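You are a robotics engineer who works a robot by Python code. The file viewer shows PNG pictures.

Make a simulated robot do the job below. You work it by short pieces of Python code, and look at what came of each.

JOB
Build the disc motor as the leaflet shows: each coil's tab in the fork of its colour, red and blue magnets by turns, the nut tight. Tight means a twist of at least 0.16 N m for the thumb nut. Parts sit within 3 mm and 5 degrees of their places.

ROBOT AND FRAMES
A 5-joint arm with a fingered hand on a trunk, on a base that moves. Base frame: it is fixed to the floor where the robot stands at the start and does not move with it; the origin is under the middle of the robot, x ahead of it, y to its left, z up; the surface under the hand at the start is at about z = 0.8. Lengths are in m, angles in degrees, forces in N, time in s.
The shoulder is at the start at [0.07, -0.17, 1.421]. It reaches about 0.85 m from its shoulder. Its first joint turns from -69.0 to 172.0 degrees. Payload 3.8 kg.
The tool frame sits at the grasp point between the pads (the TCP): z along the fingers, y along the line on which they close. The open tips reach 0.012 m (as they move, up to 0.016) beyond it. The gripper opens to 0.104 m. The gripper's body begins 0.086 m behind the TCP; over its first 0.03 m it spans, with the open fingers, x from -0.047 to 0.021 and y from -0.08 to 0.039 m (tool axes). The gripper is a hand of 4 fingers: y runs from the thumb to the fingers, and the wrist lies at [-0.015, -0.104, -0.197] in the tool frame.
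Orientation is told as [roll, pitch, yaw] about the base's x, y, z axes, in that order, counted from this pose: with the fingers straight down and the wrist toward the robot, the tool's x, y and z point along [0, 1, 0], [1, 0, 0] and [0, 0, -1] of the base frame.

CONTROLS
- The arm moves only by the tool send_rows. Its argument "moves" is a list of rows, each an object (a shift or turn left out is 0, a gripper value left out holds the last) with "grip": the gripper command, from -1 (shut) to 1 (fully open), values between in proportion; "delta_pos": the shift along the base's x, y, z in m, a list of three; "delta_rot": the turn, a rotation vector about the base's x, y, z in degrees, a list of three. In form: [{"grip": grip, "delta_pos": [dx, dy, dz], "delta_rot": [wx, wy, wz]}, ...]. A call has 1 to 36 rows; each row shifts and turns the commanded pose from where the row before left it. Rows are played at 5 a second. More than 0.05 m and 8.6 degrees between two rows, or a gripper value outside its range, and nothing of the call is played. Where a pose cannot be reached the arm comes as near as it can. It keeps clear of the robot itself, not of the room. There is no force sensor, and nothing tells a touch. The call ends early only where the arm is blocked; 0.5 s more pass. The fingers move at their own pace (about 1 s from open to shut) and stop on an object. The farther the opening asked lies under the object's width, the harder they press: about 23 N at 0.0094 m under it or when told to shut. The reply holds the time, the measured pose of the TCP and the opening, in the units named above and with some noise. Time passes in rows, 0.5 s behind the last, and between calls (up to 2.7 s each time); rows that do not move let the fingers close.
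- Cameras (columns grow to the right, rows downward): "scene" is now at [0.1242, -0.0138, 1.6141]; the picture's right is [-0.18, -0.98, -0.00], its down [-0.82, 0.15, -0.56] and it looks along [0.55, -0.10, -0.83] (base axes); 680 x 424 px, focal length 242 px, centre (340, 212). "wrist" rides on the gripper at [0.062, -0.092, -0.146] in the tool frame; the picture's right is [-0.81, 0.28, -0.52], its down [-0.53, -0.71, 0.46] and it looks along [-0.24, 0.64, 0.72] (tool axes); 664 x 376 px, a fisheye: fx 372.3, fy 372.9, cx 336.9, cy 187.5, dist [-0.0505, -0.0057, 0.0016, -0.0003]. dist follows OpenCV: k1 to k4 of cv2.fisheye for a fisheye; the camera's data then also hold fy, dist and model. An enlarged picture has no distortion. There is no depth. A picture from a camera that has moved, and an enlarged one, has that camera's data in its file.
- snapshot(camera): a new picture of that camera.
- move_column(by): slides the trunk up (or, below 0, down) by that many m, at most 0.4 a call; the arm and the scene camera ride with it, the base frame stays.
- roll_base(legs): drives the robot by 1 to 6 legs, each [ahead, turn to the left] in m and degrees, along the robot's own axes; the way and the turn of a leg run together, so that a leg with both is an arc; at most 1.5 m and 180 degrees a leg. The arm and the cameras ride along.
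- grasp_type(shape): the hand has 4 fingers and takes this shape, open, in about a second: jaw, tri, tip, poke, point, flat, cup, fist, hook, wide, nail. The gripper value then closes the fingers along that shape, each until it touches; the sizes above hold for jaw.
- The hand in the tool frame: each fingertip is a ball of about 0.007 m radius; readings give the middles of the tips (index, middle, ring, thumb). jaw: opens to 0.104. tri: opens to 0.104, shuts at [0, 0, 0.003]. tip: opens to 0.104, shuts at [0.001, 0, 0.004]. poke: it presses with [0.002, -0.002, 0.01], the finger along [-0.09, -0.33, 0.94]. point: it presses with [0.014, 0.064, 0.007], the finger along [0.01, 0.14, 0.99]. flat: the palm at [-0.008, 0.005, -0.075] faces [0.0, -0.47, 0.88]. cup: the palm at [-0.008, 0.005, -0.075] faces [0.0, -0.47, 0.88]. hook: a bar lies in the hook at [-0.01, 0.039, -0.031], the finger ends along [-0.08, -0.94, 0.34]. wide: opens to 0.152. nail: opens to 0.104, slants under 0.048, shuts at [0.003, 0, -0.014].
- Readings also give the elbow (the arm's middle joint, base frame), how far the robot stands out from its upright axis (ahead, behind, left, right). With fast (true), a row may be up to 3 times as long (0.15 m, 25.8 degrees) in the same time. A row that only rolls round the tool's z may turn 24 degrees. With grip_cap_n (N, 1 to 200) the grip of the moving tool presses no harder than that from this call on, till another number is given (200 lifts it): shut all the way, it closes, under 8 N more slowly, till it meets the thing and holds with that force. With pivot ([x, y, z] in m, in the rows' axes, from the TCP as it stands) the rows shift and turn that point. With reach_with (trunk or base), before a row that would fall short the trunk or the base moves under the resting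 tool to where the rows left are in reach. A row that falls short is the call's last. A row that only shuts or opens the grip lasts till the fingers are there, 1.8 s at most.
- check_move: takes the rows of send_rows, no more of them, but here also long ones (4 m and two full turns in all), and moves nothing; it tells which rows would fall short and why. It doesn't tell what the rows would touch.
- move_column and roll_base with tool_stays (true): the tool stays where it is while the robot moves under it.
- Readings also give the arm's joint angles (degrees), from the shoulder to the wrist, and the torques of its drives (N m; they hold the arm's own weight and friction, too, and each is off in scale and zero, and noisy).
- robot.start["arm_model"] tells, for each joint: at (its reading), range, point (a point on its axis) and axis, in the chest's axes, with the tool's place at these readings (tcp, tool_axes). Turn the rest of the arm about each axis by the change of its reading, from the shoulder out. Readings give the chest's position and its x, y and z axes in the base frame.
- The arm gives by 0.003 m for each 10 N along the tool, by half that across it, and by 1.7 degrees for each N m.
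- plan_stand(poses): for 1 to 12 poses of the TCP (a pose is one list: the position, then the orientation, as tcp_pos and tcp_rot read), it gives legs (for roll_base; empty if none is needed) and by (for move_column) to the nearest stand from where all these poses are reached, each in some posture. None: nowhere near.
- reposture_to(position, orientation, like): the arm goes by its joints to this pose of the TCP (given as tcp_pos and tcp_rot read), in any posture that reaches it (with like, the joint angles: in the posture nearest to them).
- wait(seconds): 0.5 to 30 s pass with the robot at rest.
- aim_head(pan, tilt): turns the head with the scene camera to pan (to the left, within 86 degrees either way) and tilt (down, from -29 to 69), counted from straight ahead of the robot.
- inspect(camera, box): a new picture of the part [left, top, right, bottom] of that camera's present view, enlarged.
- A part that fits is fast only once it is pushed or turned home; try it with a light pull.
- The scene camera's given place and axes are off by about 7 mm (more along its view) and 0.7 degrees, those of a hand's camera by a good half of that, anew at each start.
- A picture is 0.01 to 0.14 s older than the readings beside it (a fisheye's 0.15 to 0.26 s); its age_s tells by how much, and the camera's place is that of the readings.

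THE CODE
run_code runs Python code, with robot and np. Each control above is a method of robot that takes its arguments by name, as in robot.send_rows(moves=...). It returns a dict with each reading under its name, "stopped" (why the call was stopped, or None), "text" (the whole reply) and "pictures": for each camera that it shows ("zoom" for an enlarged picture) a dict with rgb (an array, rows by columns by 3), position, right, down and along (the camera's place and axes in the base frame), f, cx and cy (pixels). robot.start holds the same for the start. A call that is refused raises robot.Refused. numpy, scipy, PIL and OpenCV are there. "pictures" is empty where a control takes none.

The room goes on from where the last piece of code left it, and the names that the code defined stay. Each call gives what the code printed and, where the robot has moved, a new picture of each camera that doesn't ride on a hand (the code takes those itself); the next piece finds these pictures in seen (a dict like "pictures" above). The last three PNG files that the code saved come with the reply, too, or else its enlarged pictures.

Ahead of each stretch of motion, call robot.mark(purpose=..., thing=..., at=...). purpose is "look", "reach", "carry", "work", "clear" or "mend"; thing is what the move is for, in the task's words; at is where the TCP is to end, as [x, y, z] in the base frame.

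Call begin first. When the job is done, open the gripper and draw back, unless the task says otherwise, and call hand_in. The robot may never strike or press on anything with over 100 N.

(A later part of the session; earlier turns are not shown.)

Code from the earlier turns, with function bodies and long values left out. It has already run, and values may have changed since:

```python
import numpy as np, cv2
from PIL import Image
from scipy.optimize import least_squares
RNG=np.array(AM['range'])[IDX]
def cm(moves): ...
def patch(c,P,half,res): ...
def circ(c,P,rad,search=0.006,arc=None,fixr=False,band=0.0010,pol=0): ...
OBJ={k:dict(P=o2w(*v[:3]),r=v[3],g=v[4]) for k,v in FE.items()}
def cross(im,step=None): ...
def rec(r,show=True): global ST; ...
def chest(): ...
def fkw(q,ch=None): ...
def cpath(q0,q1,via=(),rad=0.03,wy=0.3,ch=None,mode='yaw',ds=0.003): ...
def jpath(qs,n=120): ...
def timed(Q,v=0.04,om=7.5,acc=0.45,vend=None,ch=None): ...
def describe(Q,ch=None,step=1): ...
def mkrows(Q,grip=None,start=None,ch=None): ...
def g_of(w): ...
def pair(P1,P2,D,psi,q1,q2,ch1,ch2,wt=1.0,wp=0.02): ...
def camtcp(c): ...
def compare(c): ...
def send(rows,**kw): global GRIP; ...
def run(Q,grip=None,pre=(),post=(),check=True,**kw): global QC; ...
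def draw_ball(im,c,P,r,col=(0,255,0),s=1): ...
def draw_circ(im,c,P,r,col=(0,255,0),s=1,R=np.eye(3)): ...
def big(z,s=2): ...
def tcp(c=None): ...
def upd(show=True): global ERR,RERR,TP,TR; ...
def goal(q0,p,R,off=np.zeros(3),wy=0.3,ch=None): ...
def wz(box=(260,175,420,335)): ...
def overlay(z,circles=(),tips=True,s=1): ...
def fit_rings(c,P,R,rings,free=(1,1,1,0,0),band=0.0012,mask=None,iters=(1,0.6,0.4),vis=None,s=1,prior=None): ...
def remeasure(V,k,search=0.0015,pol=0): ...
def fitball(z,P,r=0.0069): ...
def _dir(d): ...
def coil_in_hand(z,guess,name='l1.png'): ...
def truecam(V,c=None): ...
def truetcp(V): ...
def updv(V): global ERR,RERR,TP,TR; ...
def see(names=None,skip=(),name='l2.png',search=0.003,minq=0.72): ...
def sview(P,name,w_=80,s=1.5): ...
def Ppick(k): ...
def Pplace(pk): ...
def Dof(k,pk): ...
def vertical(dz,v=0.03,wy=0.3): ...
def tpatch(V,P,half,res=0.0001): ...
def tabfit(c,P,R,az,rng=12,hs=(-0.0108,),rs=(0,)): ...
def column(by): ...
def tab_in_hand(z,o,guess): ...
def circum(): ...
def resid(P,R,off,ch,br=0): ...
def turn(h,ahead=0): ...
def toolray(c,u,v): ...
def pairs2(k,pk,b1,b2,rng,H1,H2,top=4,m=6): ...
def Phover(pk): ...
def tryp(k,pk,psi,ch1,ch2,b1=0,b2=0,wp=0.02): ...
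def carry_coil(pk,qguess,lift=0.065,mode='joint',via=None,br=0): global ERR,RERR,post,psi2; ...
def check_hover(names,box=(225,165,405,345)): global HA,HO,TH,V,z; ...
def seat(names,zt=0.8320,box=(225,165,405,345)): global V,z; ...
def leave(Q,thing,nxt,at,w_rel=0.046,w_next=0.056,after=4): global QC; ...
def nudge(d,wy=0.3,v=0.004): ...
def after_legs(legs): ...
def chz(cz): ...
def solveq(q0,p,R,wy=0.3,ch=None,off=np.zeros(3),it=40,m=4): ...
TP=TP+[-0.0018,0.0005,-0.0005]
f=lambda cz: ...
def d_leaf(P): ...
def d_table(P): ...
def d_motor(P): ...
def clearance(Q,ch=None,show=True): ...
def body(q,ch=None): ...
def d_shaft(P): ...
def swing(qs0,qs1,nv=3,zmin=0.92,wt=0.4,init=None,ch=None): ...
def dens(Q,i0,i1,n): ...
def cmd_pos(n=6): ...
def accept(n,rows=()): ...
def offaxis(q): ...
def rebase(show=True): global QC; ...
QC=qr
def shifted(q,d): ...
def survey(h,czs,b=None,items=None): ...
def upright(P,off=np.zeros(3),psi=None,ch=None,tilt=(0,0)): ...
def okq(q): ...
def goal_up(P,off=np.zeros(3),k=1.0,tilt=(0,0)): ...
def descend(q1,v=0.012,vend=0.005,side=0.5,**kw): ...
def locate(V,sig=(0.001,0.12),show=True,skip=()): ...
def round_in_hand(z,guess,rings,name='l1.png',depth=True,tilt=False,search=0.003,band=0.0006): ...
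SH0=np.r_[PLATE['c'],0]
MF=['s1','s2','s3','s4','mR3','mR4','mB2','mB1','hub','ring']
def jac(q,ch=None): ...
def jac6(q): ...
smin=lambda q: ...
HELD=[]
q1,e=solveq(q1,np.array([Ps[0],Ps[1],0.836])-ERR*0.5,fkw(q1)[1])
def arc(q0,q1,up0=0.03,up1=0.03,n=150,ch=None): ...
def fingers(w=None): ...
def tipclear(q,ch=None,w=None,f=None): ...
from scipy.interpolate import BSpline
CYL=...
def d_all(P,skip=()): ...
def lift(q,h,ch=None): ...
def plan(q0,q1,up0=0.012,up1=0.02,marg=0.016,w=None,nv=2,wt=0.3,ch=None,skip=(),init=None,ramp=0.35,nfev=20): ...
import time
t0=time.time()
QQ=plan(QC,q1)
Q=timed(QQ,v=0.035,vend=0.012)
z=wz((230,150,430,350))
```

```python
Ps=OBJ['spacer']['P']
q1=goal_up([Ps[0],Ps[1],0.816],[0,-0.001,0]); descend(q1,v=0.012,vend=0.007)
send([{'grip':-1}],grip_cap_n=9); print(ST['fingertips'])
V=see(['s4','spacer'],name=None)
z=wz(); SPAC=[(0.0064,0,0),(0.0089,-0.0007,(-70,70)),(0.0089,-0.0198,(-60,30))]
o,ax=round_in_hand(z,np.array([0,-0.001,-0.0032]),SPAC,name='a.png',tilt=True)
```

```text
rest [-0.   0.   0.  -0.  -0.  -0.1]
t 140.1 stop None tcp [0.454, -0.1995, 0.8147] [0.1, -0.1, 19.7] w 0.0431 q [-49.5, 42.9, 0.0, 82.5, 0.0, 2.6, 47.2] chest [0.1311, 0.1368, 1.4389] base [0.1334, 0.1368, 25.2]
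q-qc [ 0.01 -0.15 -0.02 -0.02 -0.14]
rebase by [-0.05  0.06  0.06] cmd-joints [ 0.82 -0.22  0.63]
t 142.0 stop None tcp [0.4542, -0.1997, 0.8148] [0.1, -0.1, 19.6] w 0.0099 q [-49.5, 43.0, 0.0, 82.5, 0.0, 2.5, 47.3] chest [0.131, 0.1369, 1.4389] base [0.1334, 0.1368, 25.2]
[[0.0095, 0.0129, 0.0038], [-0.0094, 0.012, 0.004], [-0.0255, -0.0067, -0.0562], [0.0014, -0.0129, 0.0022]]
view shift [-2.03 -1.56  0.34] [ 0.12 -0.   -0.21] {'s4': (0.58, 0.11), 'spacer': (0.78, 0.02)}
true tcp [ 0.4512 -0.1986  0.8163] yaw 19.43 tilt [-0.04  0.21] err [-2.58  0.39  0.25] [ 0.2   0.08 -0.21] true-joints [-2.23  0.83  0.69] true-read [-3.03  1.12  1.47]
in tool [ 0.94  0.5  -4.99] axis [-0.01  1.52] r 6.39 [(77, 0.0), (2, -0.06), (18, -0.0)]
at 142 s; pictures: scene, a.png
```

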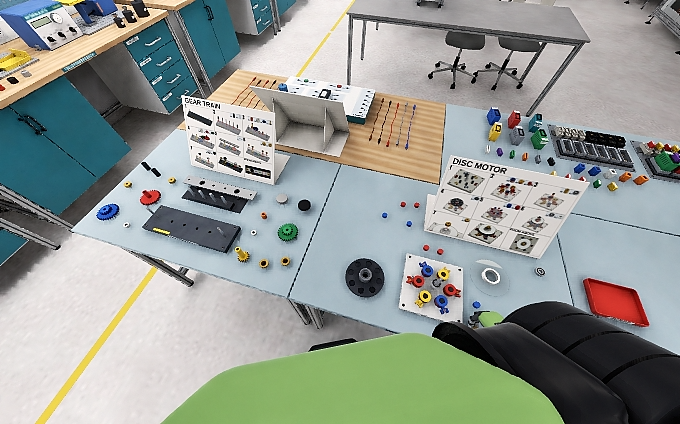

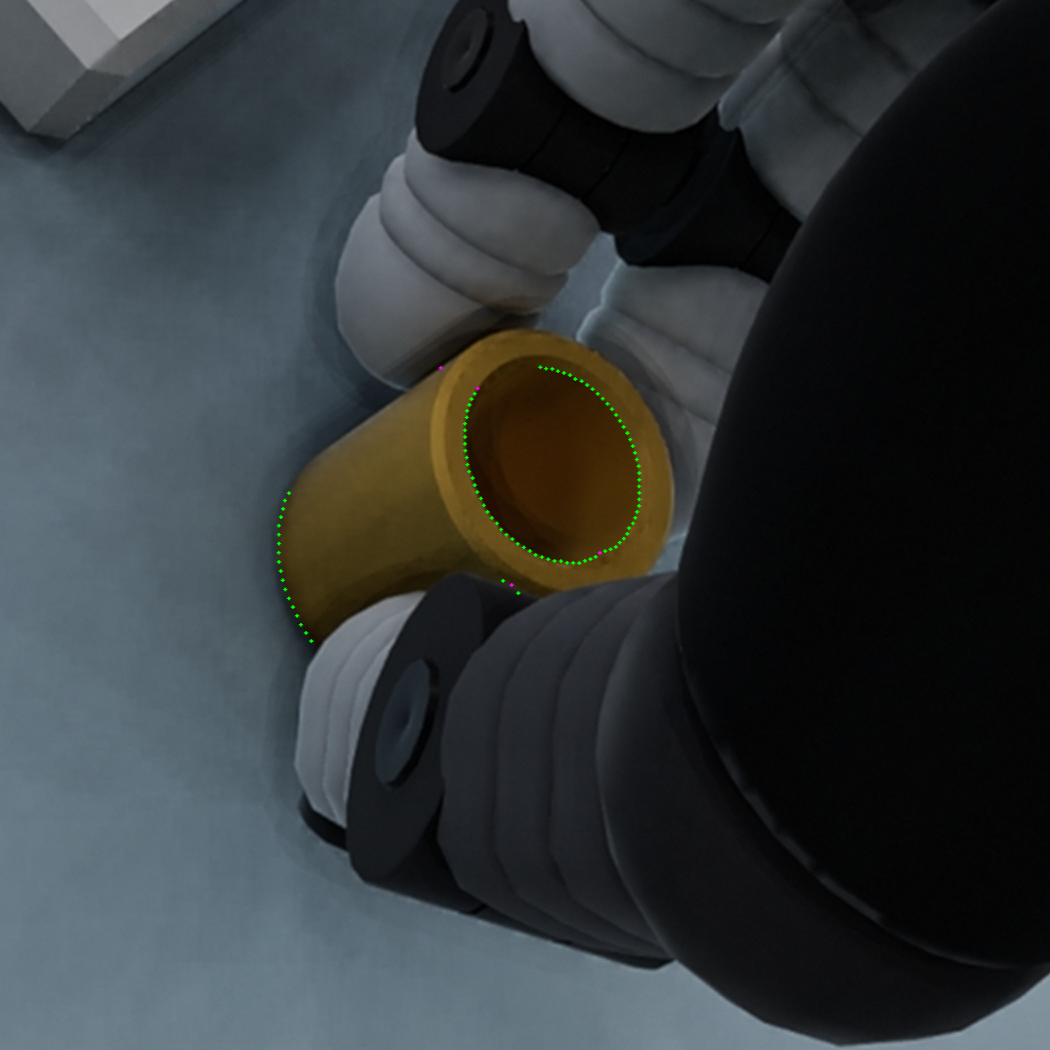

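```python
HO=o.copy(); CYL.pop('spacer'); HELD=[[o[0],o[1],0.008,0.009],[o[0],o[1],0.0,0.009]]+[[o[0]+0.008*np.cos(a),o[1]+0.008*np.sin(a),0.015,0.001] for a in np.arange(4)*np.pi/2]
ERR=np.array([-0.0008,0.0006,0.0]); RERR=np.eye(3)
q1=upright(np.array([SH0[0],SH0[1],0.9265])-ERR,HO,psi=0)
QQ=plan(QC,q1,up0=0.03,up1=0.012,marg=0.014); Q=timed(QQ,v=0.032,vend=0.01); describe(Q,step=2); print(cm(mkrows(Q)))
```

```text
clear mm [ 0 10 14 23 32 27 31 34 29 19 14 11 10  6] min inner 10.3 max tilt 2.4
0 [ 0.454 -0.199  0.816] yaw 19.6 [-0. -0.] [-50.  43.  83.   3.  47.]
2 [ 0.462 -0.187  0.842] yaw 22.7 [0.9 0.7] [-53.  48.  89.  -1.  51.]
4 [ 0.501 -0.147  0.871] yaw 18.1 [ 1.3 -0.3] [-51.  51. 101. -16.  57.]
6 [ 0.533 -0.11   0.908] yaw 11.0 [ 0.9 -2.3] [-47.  52. 112. -35.  62.]
8 [ 0.55  -0.081  0.926] yaw 1.6 [-0.2 -1.4] [-41.  47. 117. -48.  64.]
10 [ 0.556 -0.065  0.924] yaw -3.1 [-0.1 -0.1] [-37.  42. 117. -53.  62.]
11 [ 0.556 -0.065  0.922] yaw -3.1 [0. 0.] [-37.  41. 117. -52.  62.]
every row is in reach
at 142 s; pictures: scene
```

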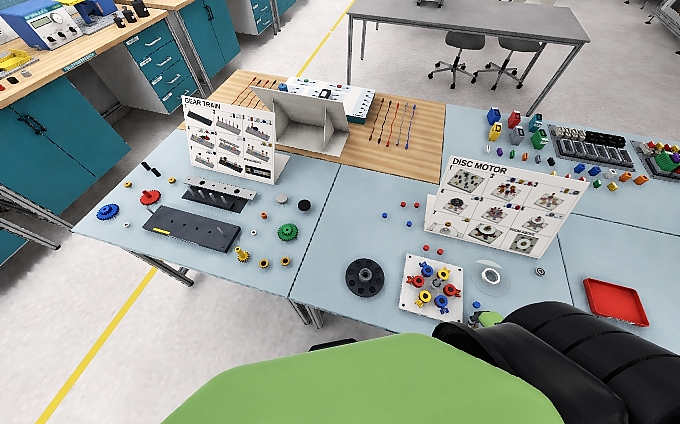

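```python
robot.mark(purpose='carry',thing='spacer',at=[0.556,-0.064,0.867])
run(Q); rebase()
V=see(MF); z=wz(); o,ax=round_in_hand(z,HO,SPAC,name='a.png',tilt=True); B=TP+TR@o; print('spacer',B.round(4),((B-SH0)[:2]*1e3).round(2))
```

```text
t 144.6 stop None tcp [0.556, -0.0651, 0.922] [-0.2, 0.2, -3.1] w 0.0117 q [-36.9, 41.5, 0.0, 116.8, 0.0, -52.5, 61.7] chest [0.1312, 0.1367, 1.4389] base [0.1334, 0.1369, 25.2]
q-qc [-0.14  0.04  0.03 -0.21 -0.12]
rebase by [0.03 0.05 0.24] cmd-joints [1.37 1.33 0.81]
view shift [-0.83  0.52  2.08] [-0.14  0.01  0.02] {'s1': (0.05, 0.05), 's3': (0.04, 0.07), 'mR3': (0.06, -0.01), 'mR4': (0.03, -0.0), 'mB2': (0.09, 0.04), 'mB1': (0.03, 0.04), 'ring': (0.08, -0.04)}
true tcp [ 0.5544 -0.0642  0.9229] yaw -3.18 tilt [ 0.18 -0.25] err [-2.17  0.47  1.2 ] [ 0.08  0.07 -0.05] true-joints [-0.8   1.8   2.01] true-read [-1.59  0.91  0.87]
in tool [ 0.84  2.19 -5.43] axis [1.9  2.04] r 6.33 [(78, -0.0), (1, 0.19), (14, 0.02)]
spacer [ 0.5567 -0.0635  0.9283] [ 0.47 -0.42]
at 145 s; pictures: scene, l2.png, a.png
```

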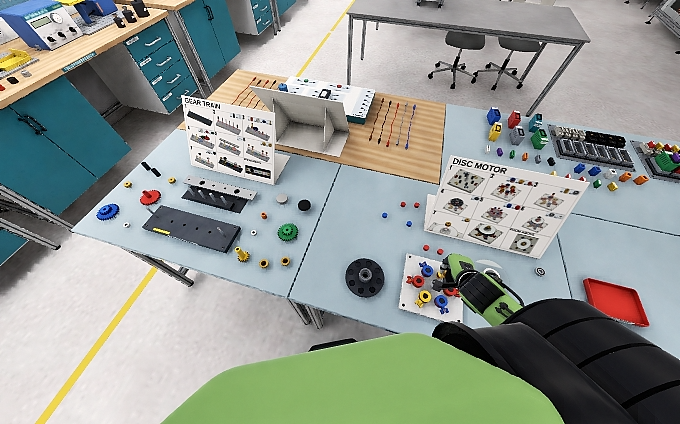

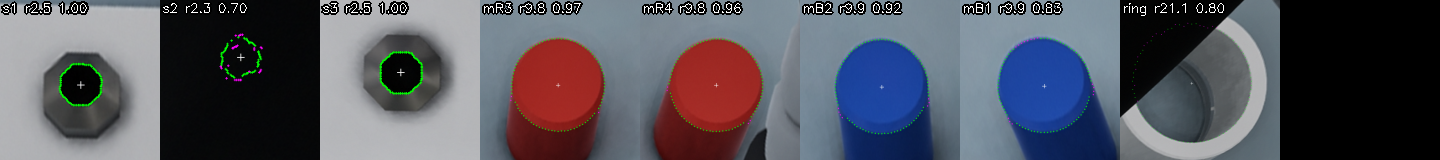

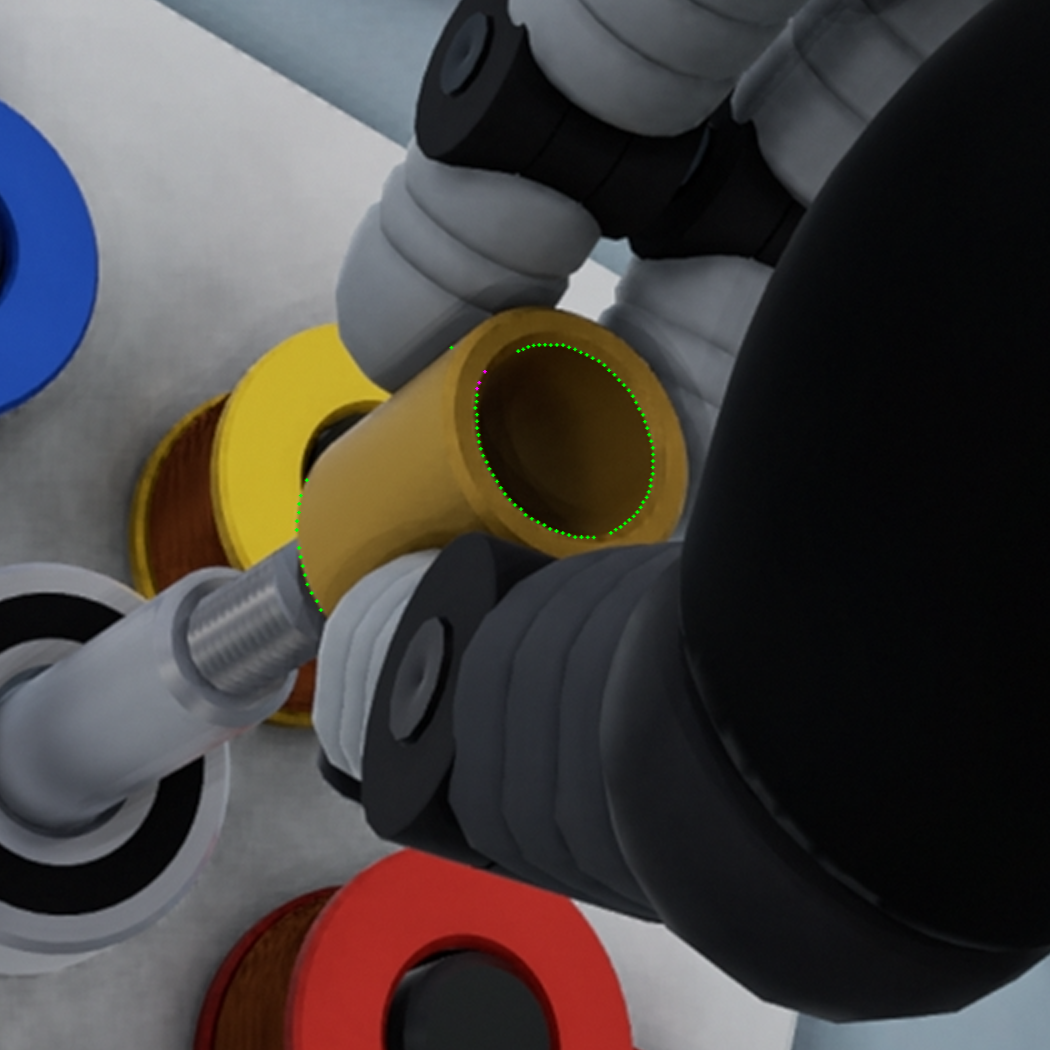

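```python
print(ST['fingertips']); HO=o.copy()
ERR[2]=0.0005; q1=goal_up([SH0[0]-0.0002,SH0[1]+0.0005,0.9055],HO)
descend(q1,v=0.012,vend=0.006,side=0.3); print(ST['fingertips'])
V=see(MF,name=None); z=wz(); o,ax=round_in_hand(z,HO,SPAC,name='a.png',tilt=True); B=TP+TR@o; print('spacer',B.round(4),((B-SH0)[:2]*1e3).round(2))
```

```text
[[0.0095, 0.0129, 0.0038], [-0.0088, 0.0114, 0.0035], [-0.0259, -0.005, -0.0649], [0.0003, -0.0116, 0.0031]]
rest [ 0.   -0.    0.    0.    0.    0.05]
t 146.3 stop None tcp [0.5563, -0.0641, 0.8993] [0.1, -0.1, -0.9] w 0.012 q [-35.6, 38.2, 0.0, 112.1, 0.0, -47.1, 57.0] chest [0.1311, 0.1368, 1.4389] base [0.1334, 0.1368, 25.2]
q-qc [-0.15  0.02 -0.12  0.41  0.48]
rebase by [ 0.01 -0.05  0.05] cmd-joints [ 0.56 -0.21  0.66]
[[0.0093, 0.0115, 0.0036], [-0.0088, 0.0114, 0.0035], [-0.0259, -0.005, -0.0649], [-0.001, -0.0125, 0.0021]]
view shift [ 0.69 -0.03 -1.02] [-0.09  0.09  0.04] {'s1': (0.04, 0.06), 's3': (0.06, 0.09), 'mR3': (0.05, 0.0), 'mB2': (0.11, 0.06), 'ring': (0.06, 0.09)}
true tcp [ 0.5551 -0.0629  0.8989] yaw -0.91 tilt [-0.06  0.26] err [-0.85  0.92 -0.77] [-0.03  0.09  0.04] true-joints [-0.29  0.71 -0.11] true-read [-1.24  1.19 -0.4 ]
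in tool [ 0.41  2.05 -5.36] axis [1.48 2.34] r 6.29 [(76, -0.0), (2, -0.01), (18, 0.0)]
spacer [ 0.5571 -0.0626  0.9043] [0.92 0.48]
at 146 s; pictures: scene, a.png
```

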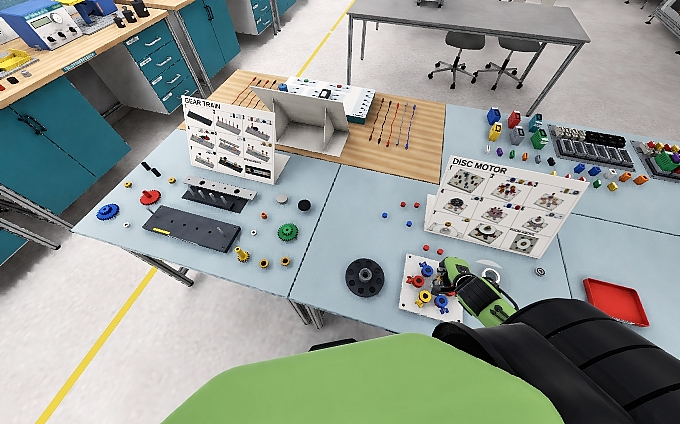

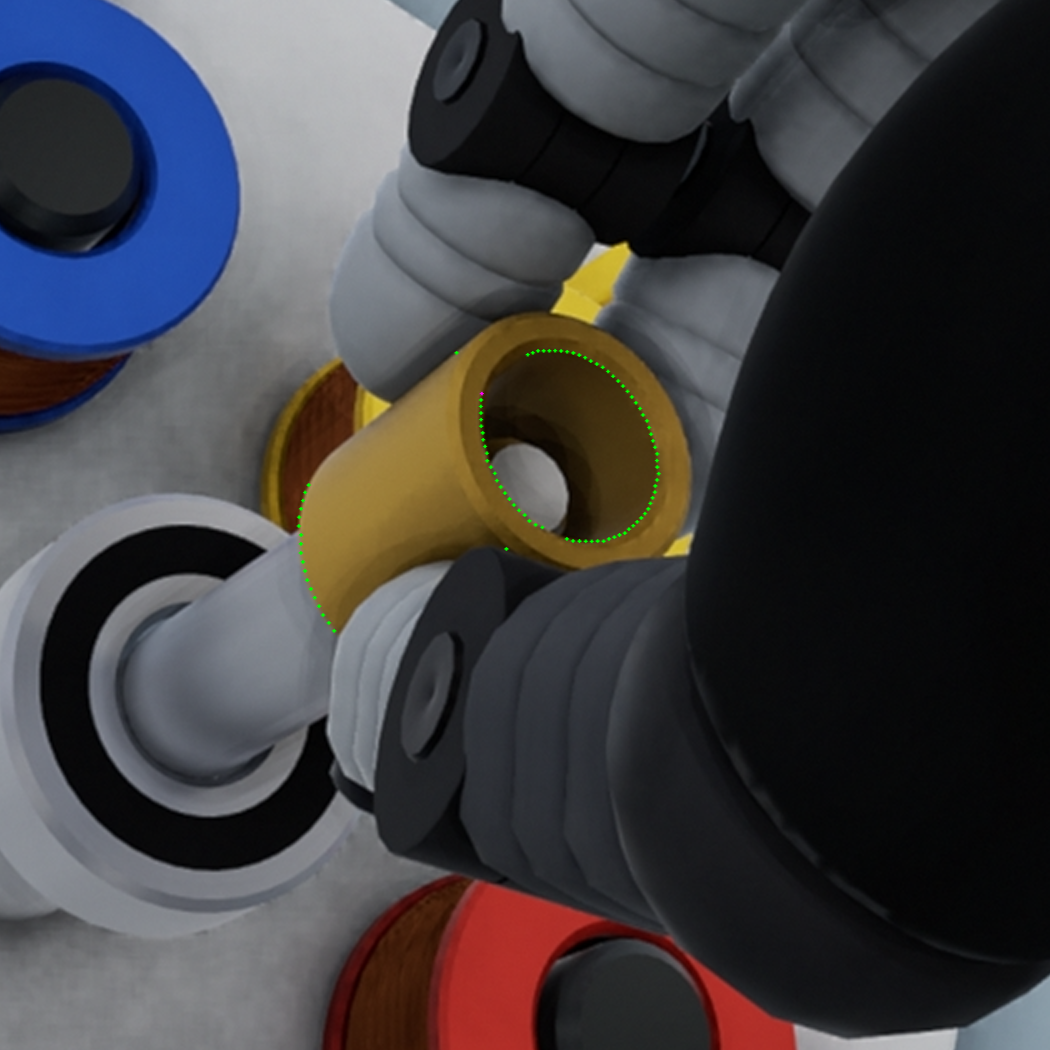

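```python
HO=o.copy(); column(-0.012); rebase(); print(ST['joint torques'])
z=wz(); o,ax=round_in_hand(z,HO,SPAC,name='b.png',tilt=True)
if abs(o[2]-HO[2])<0.0012:
    column(-0.0200); rebase(); print(ST['joint torques'])
V=see(MF,name=None); z=wz((230,140,430,340)); o,ax=round_in_hand(z,HO,SPAC,name='a.png',tilt=True); B=TP+TR@o; print('spacer',B.round(4),((B-SH0)[:2]*1e3).round(2))
```

```text
t 147.1 stop None tcp [0.5553, -0.0639, 0.8866] [0.1, 0.0, -0.9] w 0.0098 q [-35.6, 38.1, 0.0, 112.1, 0.0, -47.2, 56.9] chest [0.13, 0.1371, 1.4272] base [0.1334, 0.1368, 25.2]
q-qc [-0.   -0.23 -0.07 -0.03 -0.22]
rebase by [ 1.03  0.06 -0.75] cmd-joints [ 2.19 -0.17  0.31]
[2.13, 5.83, -0.71, 4.22, 0.13, 0.72, -0.08]
in tool [ 0.31  1.59 -5.12] axis [0.79 0.98] r 6.43 [(61, 0.0), (4, -0.17), (17, 0.01)]
t 148.0 stop None tcp [0.5561, -0.0642, 0.8678] [0.1, -0.1, -0.9] w 0.0097 q [-35.6, 38.3, 0.0, 112.2, 0.0, -47.3, 57.0] chest [0.1312, 0.137, 1.4064] base [0.1334, 0.1368, 25.2]
q-qc [-0.28  0.17  0.27 -0.06  0.15]
rebase by [-1.4   0.08  0.65] cmd-joints [-0.    0.33  0.02]
[2.51, 5.71, -0.73, 4.24, 0.12, 0.87, -0.06]
view shift [ 0.09 -0.53  0.9 ] [-0.    0.03 -0.07] {'s1': (0.14, 0.06), 's3': (0.05, 0.09), 'mR3': (0.1, 0.02), 'mB2': (0.08, 0.06)}
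true tcp [ 0.5549 -0.0624  0.8667] yaw -0.94 tilt [-0.17  0.22] err [-0.97  1.12 -0.52] [ 0.04 -0.07 -0.02] true-joints [-0.98  1.45 -0.5 ] true-read [-1.2   1.82 -1.07]
in tool [-0.04  1.18 -5.21] axis [-1.88  1.1 ] r 6.43 [(47, -0.01), (6, 0.04), (9, -0.04)]
spacer [ 0.5561 -0.0625  0.8719] [-0.13  0.58]
at 148 s; pictures: scene, b.png, a.png
```

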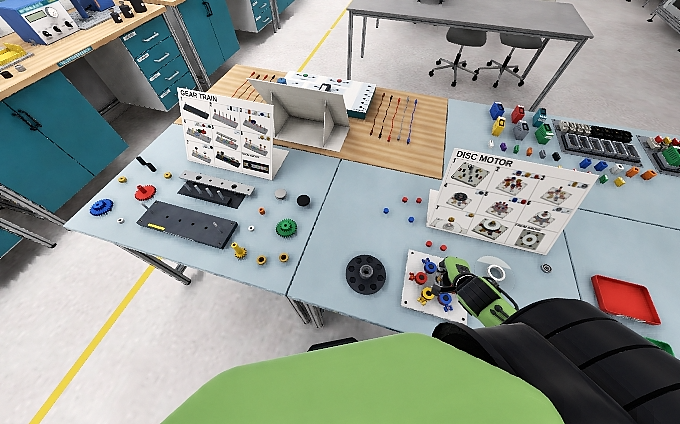

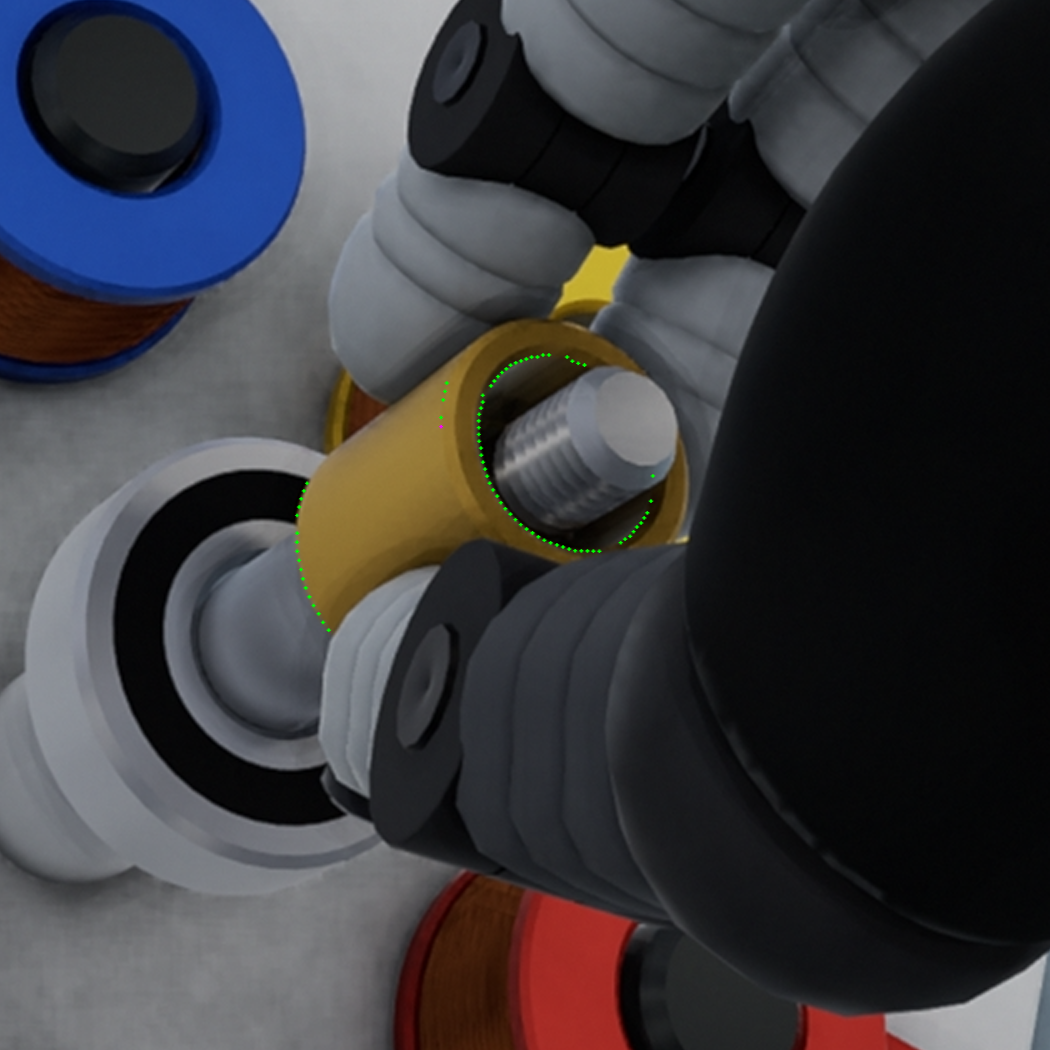

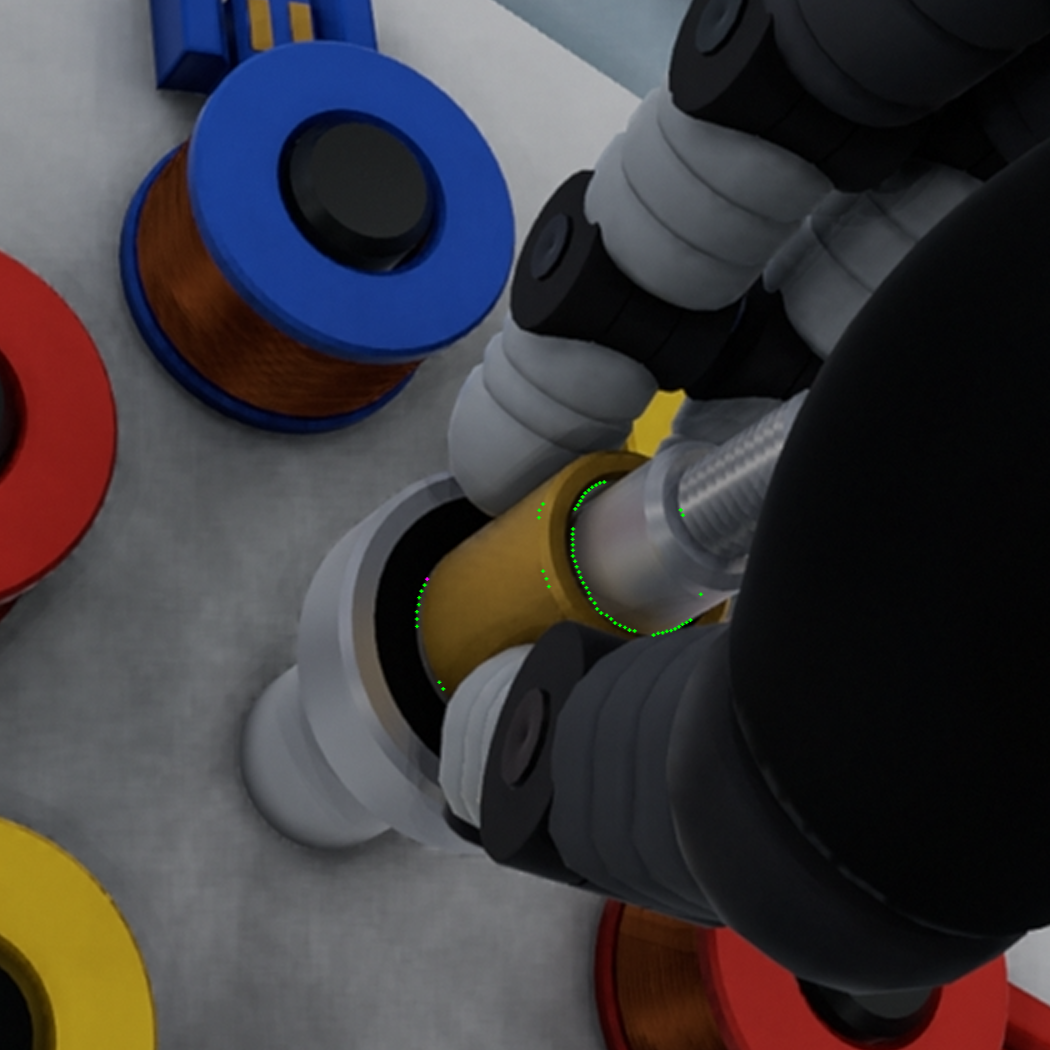

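```python
robot.mark(purpose='clear',thing='spacer',at=[0.555,-0.063,0.916])
send([{'grip':g_of(0.036)}]); column(0.049); rebase(); HELD=[]; CYL['spacerM']=[SH0[0],SH0[1],0.009,0.872]
V=see(MF,name=None); z=wz((200,140,420,360)); Image.fromarray(big(z,1.3)).save('a.png')
Ph=OBJ['hub']['P']
q1=upright(np.array([Ph[0],Ph[1],0.852]),[0,-0.002,0],psi=26); print(q1.round(1),okq(q1))
q2=upright(np.array([Ph[0],Ph[1],0.826]),[0,-0.002,0],psi=26); print(q2.round(1),okq(q2))
QQ=plan(QC,q1,w=0.066); Q=timed(QQ,v=0.04,vend=0.012); describe(Q,step=2); print(cm(mkrows(Q)))
sview(Ph,'b.png',60)
```

```text
t 149.2 stop None tcp [0.5566, -0.0644, 0.8673] [0.1, -0.1, -0.9] w 0.036 q [-35.5, 38.3, 0.0, 112.2, 0.0, -47.3, 57.0] chest [0.1317, 0.1371, 1.4065] base [0.1335, 0.1369, 25.2]
t 150.4 stop None tcp [0.5558, -0.0641, 0.9159] [0.1, -0.1, -0.9] w 0.0364 q [-35.5, 38.0, 0.0, 112.0, 0.0, -47.2, 56.8] chest [0.1318, 0.138, 1.4559] base [0.1334, 0.1368, 25.2]
q-qc [ 0.06 -0.24 -0.22  0.15 -0.13]
rebase by [-0.42 -0.73 -0.44] cmd-joints [ 0.1  -0.94  0.92]
view shift [-0.15  0.23 -0.36] [-0.08  0.06 -0.01] {'s1': (0.07, 0.06), 's3': (0.06, 0.08), 'mR3': (0.02, 0.0), 'mB2': (0.06, 0.04), 'mB1': (0.03, 0.05), 'ring': (0.05, -0.02)}
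true tcp [ 0.5548 -0.0626  0.9161] yaw -0.88 tilt [0.04 0.26] err [-1.08  0.72 -0.12] [0.03 0.09 0.12] true-joints [-0.98 -0.22  0.81] true-read [-1.    1.49  0.19]
[-17.4  -1.3  98.3 -43.9  -2. ] True
[-16.1  -1.2  91.9 -38.8  -1.9] True
clear mm [29 29 28 32 45 57 58 65 64 56 40 30 25 20] min inner 24.8 max tilt 0.7
0 [ 0.556 -0.063  0.916] yaw -1.0 [-0.   0.2] [-36.  38. 112. -47.  57.]
2 [ 0.552 -0.034  0.917] yaw 2.2 [-0.3  0.2] [-33.  33. 114. -49.  49.]
4 [0.547 0.034 0.898] yaw 9.8 [-0.5  0.5] [-27.  20. 111. -49.  30.]
6 [0.54  0.107 0.881] yaw 18.3 [-0.1  0.4] [-22.   7. 107. -48.  12.]
8 [0.535 0.151 0.869] yaw 24.3 [0.  0.1] [-19.   1. 103. -47.   1.]
10 [0.534 0.167 0.855] yaw 26.4 [0. 0.] [-18.  -1.  99. -45.  -2.]
11 [0.534 0.167 0.852] yaw 26.4 [-0.  0.] [-17.  -1.  98. -44.  -2.]
every row is in reach
at 150 s; pictures: scene, a.png, b.png
```

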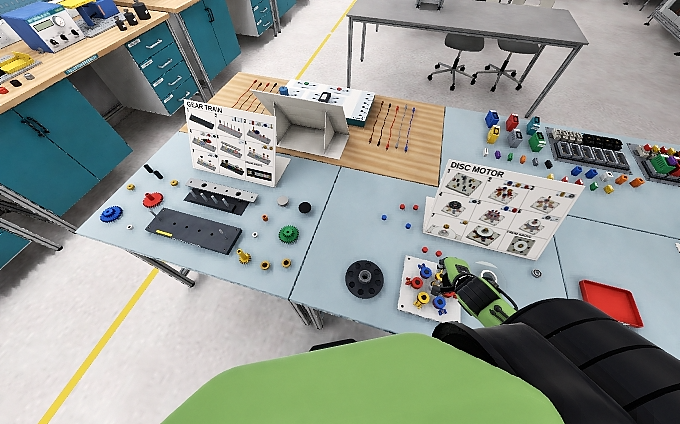

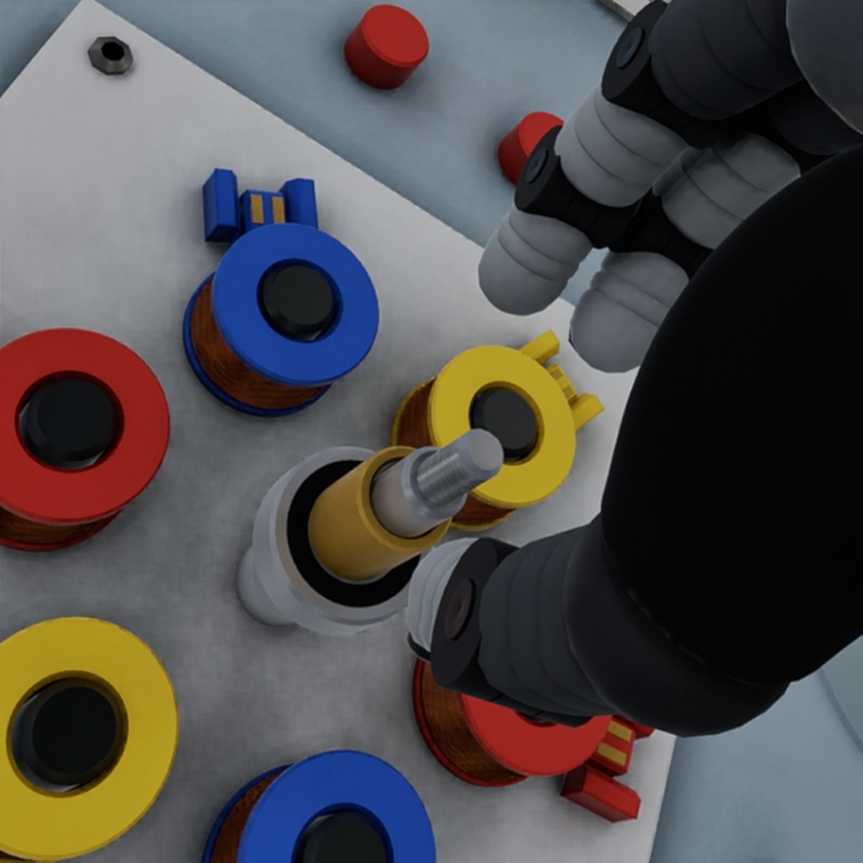

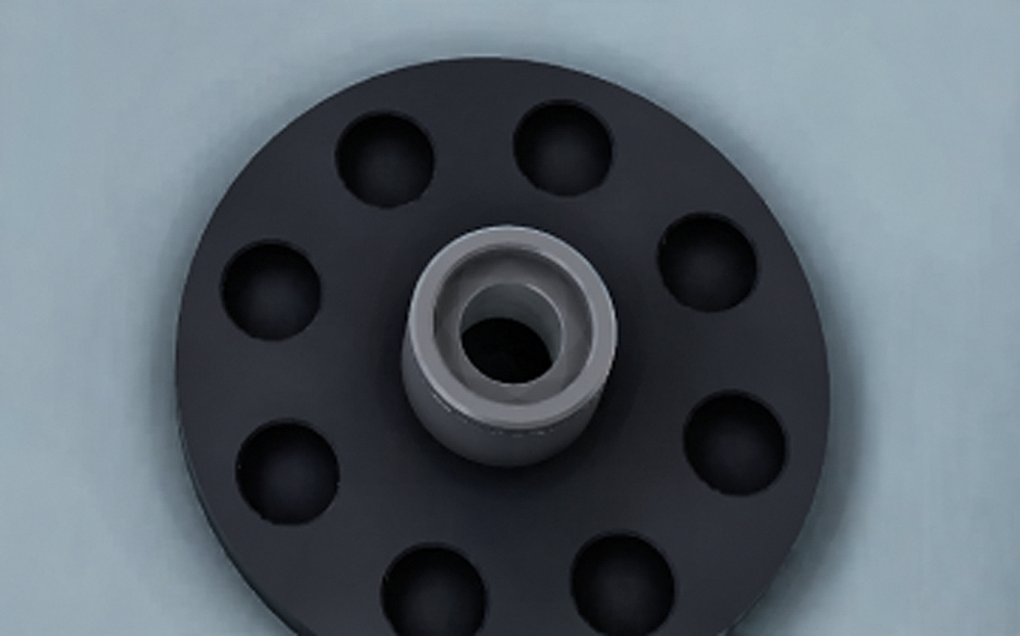

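```python
robot.mark(purpose='reach',thing='rotor',at=[0.534,0.167,0.828])
run(Q,grip=g_of(0.066)); rebase()
V=see(['s1','s3','mB1','mB2','mR1','mR2','mR3','hub'])
z=wz((200,140,440,376)); Image.fromarray(overlay(z,[(OBJ['hub']['P'],0.021)],s=1.5)).save('a.png')
```

```text
t 152.9 stop None tcp [0.5349, 0.1672, 0.8517] [-0.2, 0.1, 26.7] w 0.0651 q [-17.1, -1.5, 0.0, 98.0, 0.0, -44.0, -2.5] chest [0.1318, 0.138, 1.4558] base [0.1334, 0.1369, 25.2]
q-qc [ 0.32 -0.21 -0.34 -0.06 -0.47]
rebase by [-0.1  -0.01  0.1 ] cmd-joints [-0.77 -2.05  0.72]
view shift [1.06 0.3  2.17] [ 0.01 -0.07 -0.02] {'s1': (0.02, 0.0), 'hub': (0.05, -0.08)}
true tcp [0.5343 0.1686 0.8536] yaw 26.76 tilt [0.04 0.01] err [0.86 1.72 1.59] [0.17 0.05 0.1 ] true-joints [ 0.1  -0.33  2.31] true-read [-0.58  1.43  1.89]
at 153 s; pictures: scene, l2.png, a.png
```

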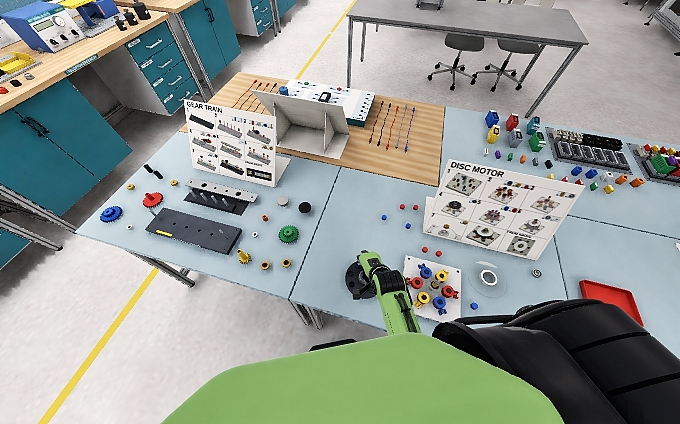

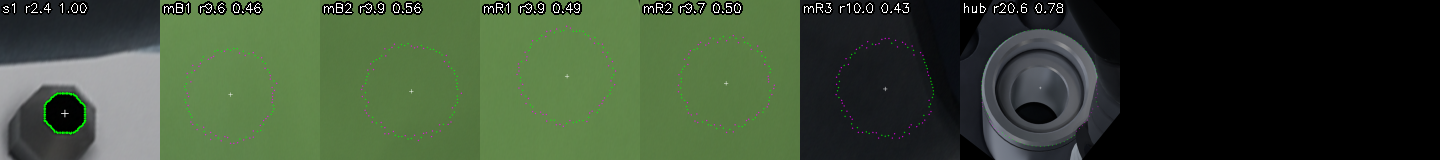

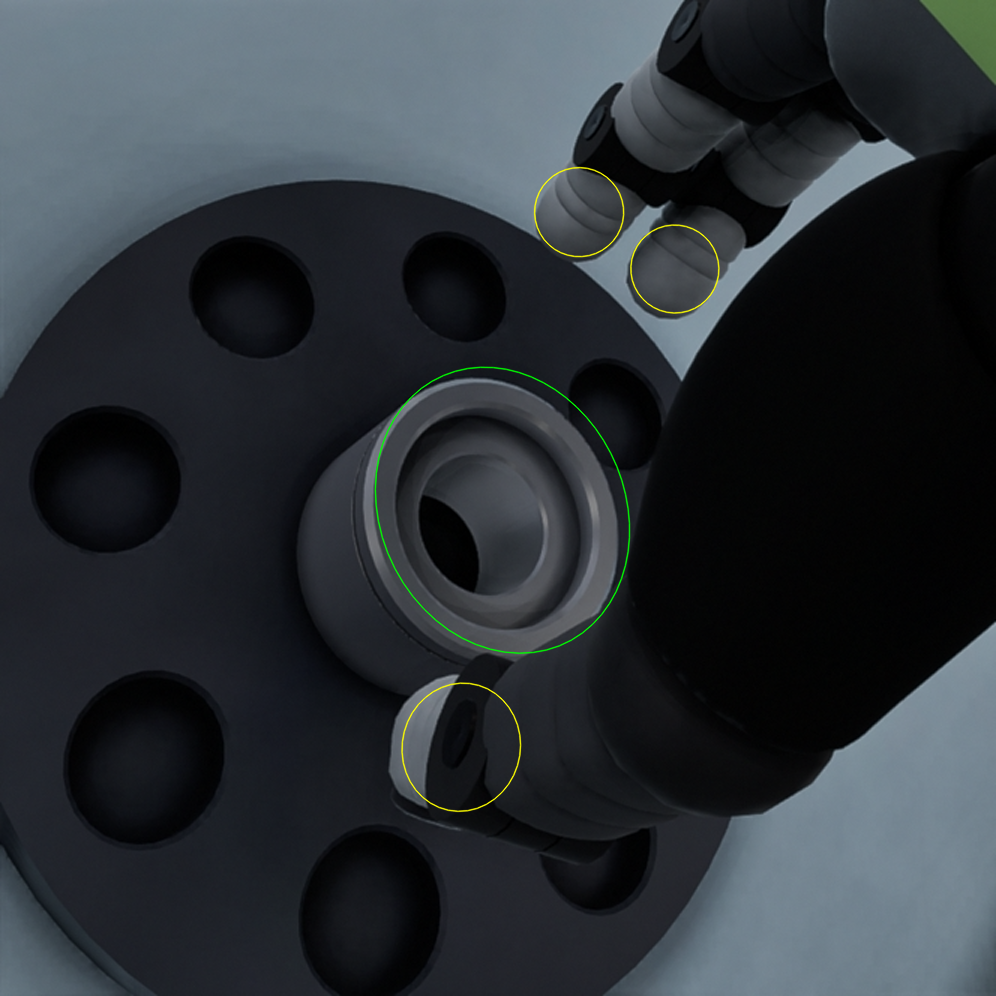

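```python
c=truecam(V,z); Ph=OBJ['hub']['P']; print(c['position'])
zg=0.808; ims=[]
P,r_,inl,rms,vis=circ(c,[Ph[0],Ph[1],zg],0.068,0.004,arc=(30,130),band=0.0015); print('rim',P.round(4),r_,inl); 
im=patch(c,np.array([Ph[0],Ph[1],zg]),0.075,0.00015); im=(255*(im/255.)**0.6).astype(np.uint8); Image.fromarray(im).save('a.png')
im=patch(c,Ph,0.03,0.00006); im=(255*(im/255.)**0.6).astype(np.uint8); Image.fromarray(cross(im,0.005/0.00006)).save('b.png')
```

```text
[0.42523429 0.18256823 1.00019654]
rim [0.5319 0.1662 0.808 ] 0.0680552726752519 0.9411764705882353
at 153 s; pictures: a.png, b.png
```

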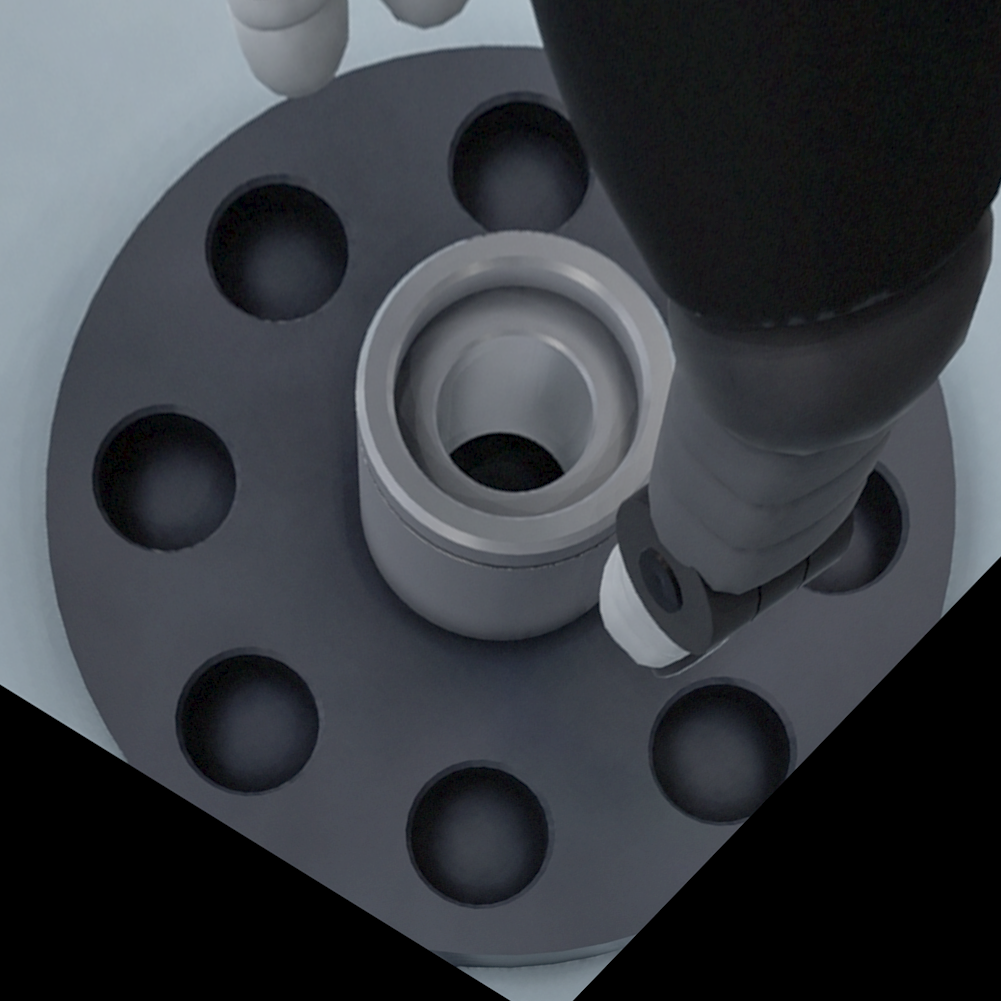

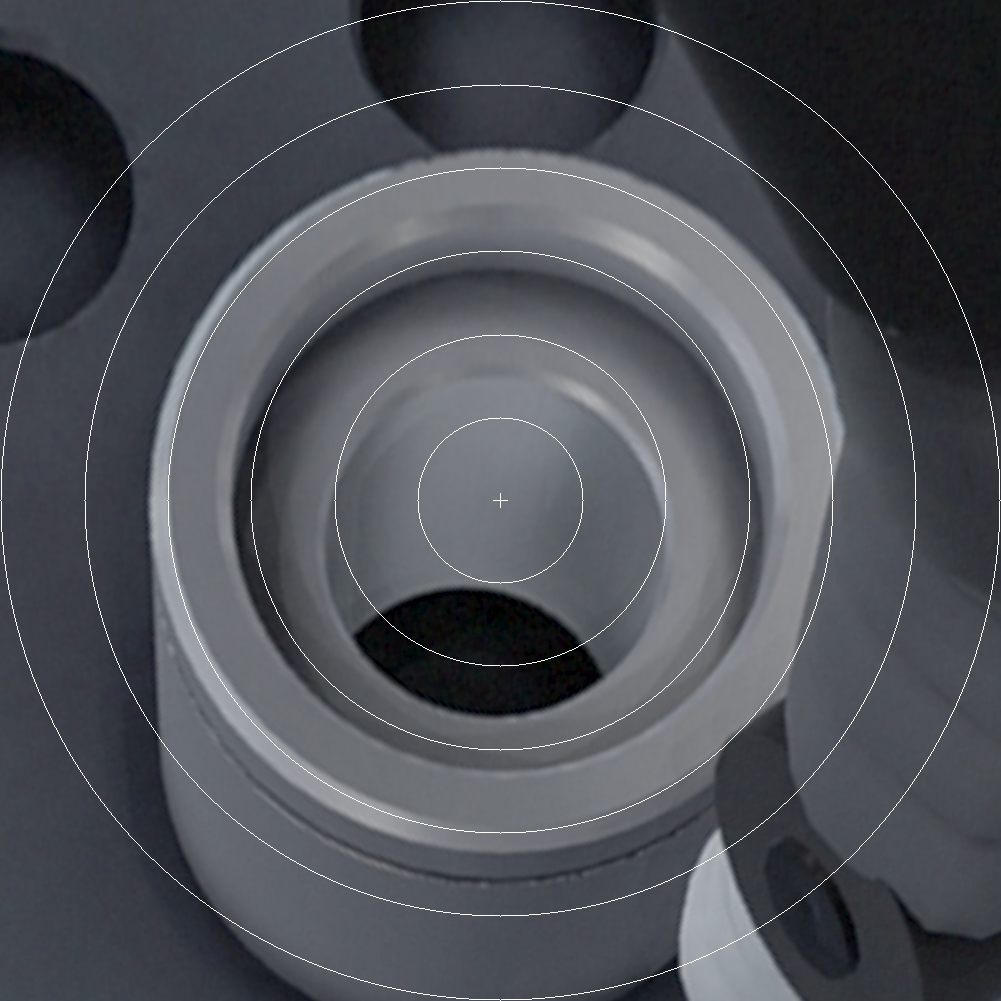

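```python
pk=[]
for a in (-3.3+45*np.arange(8)):
    P=np.r_[Ph[:2]+0.0503*np.array([np.cos(np.radians(a)),np.sin(np.radians(a))]),0.808]
    P2,r_,inl,rms,vis=circ(c,P,0.0107,0.002)
    d=P2[:2]-Ph[:2]; print(round(a),'R %.2f ang %.2f r %.2f inl %.2f'%(np.hypot(*d)*1e3,np.degrees(np.arctan2(d[1],d[0])),r_*1e3,inl))
q1=goal_up([Ph[0],Ph[1],0.829],[-0.0005,-0.002,0]); print(okq(q1))
descend(q1,v=0.012,vend=0.007)
send([{'grip':-1}],grip_cap_n=20); print(ST['fingertips'])
z=wz((200,140,440,376)); Image.fromarray(overlay(z,[(OBJ['hub']['P'],0.021)],s=1.5)).save('a.png')
```

```text
-3 R 49.65 ang -3.55 r 10.33 inl 0.69
42 R 49.83 ang 41.73 r 10.36 inl 0.86
87 R 50.13 ang 86.84 r 10.39 inl 0.73
132 R 50.30 ang 131.69 r 10.35 inl 0.72
177 R 50.38 ang 175.97 r 10.69 inl 0.82
222 R 50.34 ang -139.16 r 10.55 inl 0.69
267 R 49.87 ang -94.04 r 10.48 inl 0.61
312 R 50.31 ang -45.71 r 11.07 inl 0.49
rest [ 0.   0.   0.  -0.   0.  -0.1]
True
t 154.3 stop None tcp [0.5322, 0.1643, 0.8273] [-0.2, 0.1, 26.6] w 0.0651 q [-16.4, -1.2, 0.0, 92.4, 0.0, -39.0, -2.2] chest [0.1318, 0.138, 1.4558] base [0.1334, 0.1369, 25.2]
q-qc [ 0.   -0.06 -0.04  0.1  -0.11]
rebase by [0.03 0.05 0.14] cmd-joints [ 0.15 -0.44  0.24]
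t 156.2 stop None tcp [0.532, 0.1641, 0.8269] [-0.3, 0.2, 26.6] w 0.0339 q [-16.4, -1.2, 0.0, 92.4, 0.0, -39.0, -2.3] chest [0.132, 0.138, 1.4558] base [0.1334, 0.1369, 25.2]
[[0.0094, 0.0222, 0.0039], [-0.0086, 0.0225, 0.0044], [-0.0249, -0.0069, -0.0606], [0.0001, -0.0257, 0.0034]]
at 156 s; pictures: scene, a.png
```

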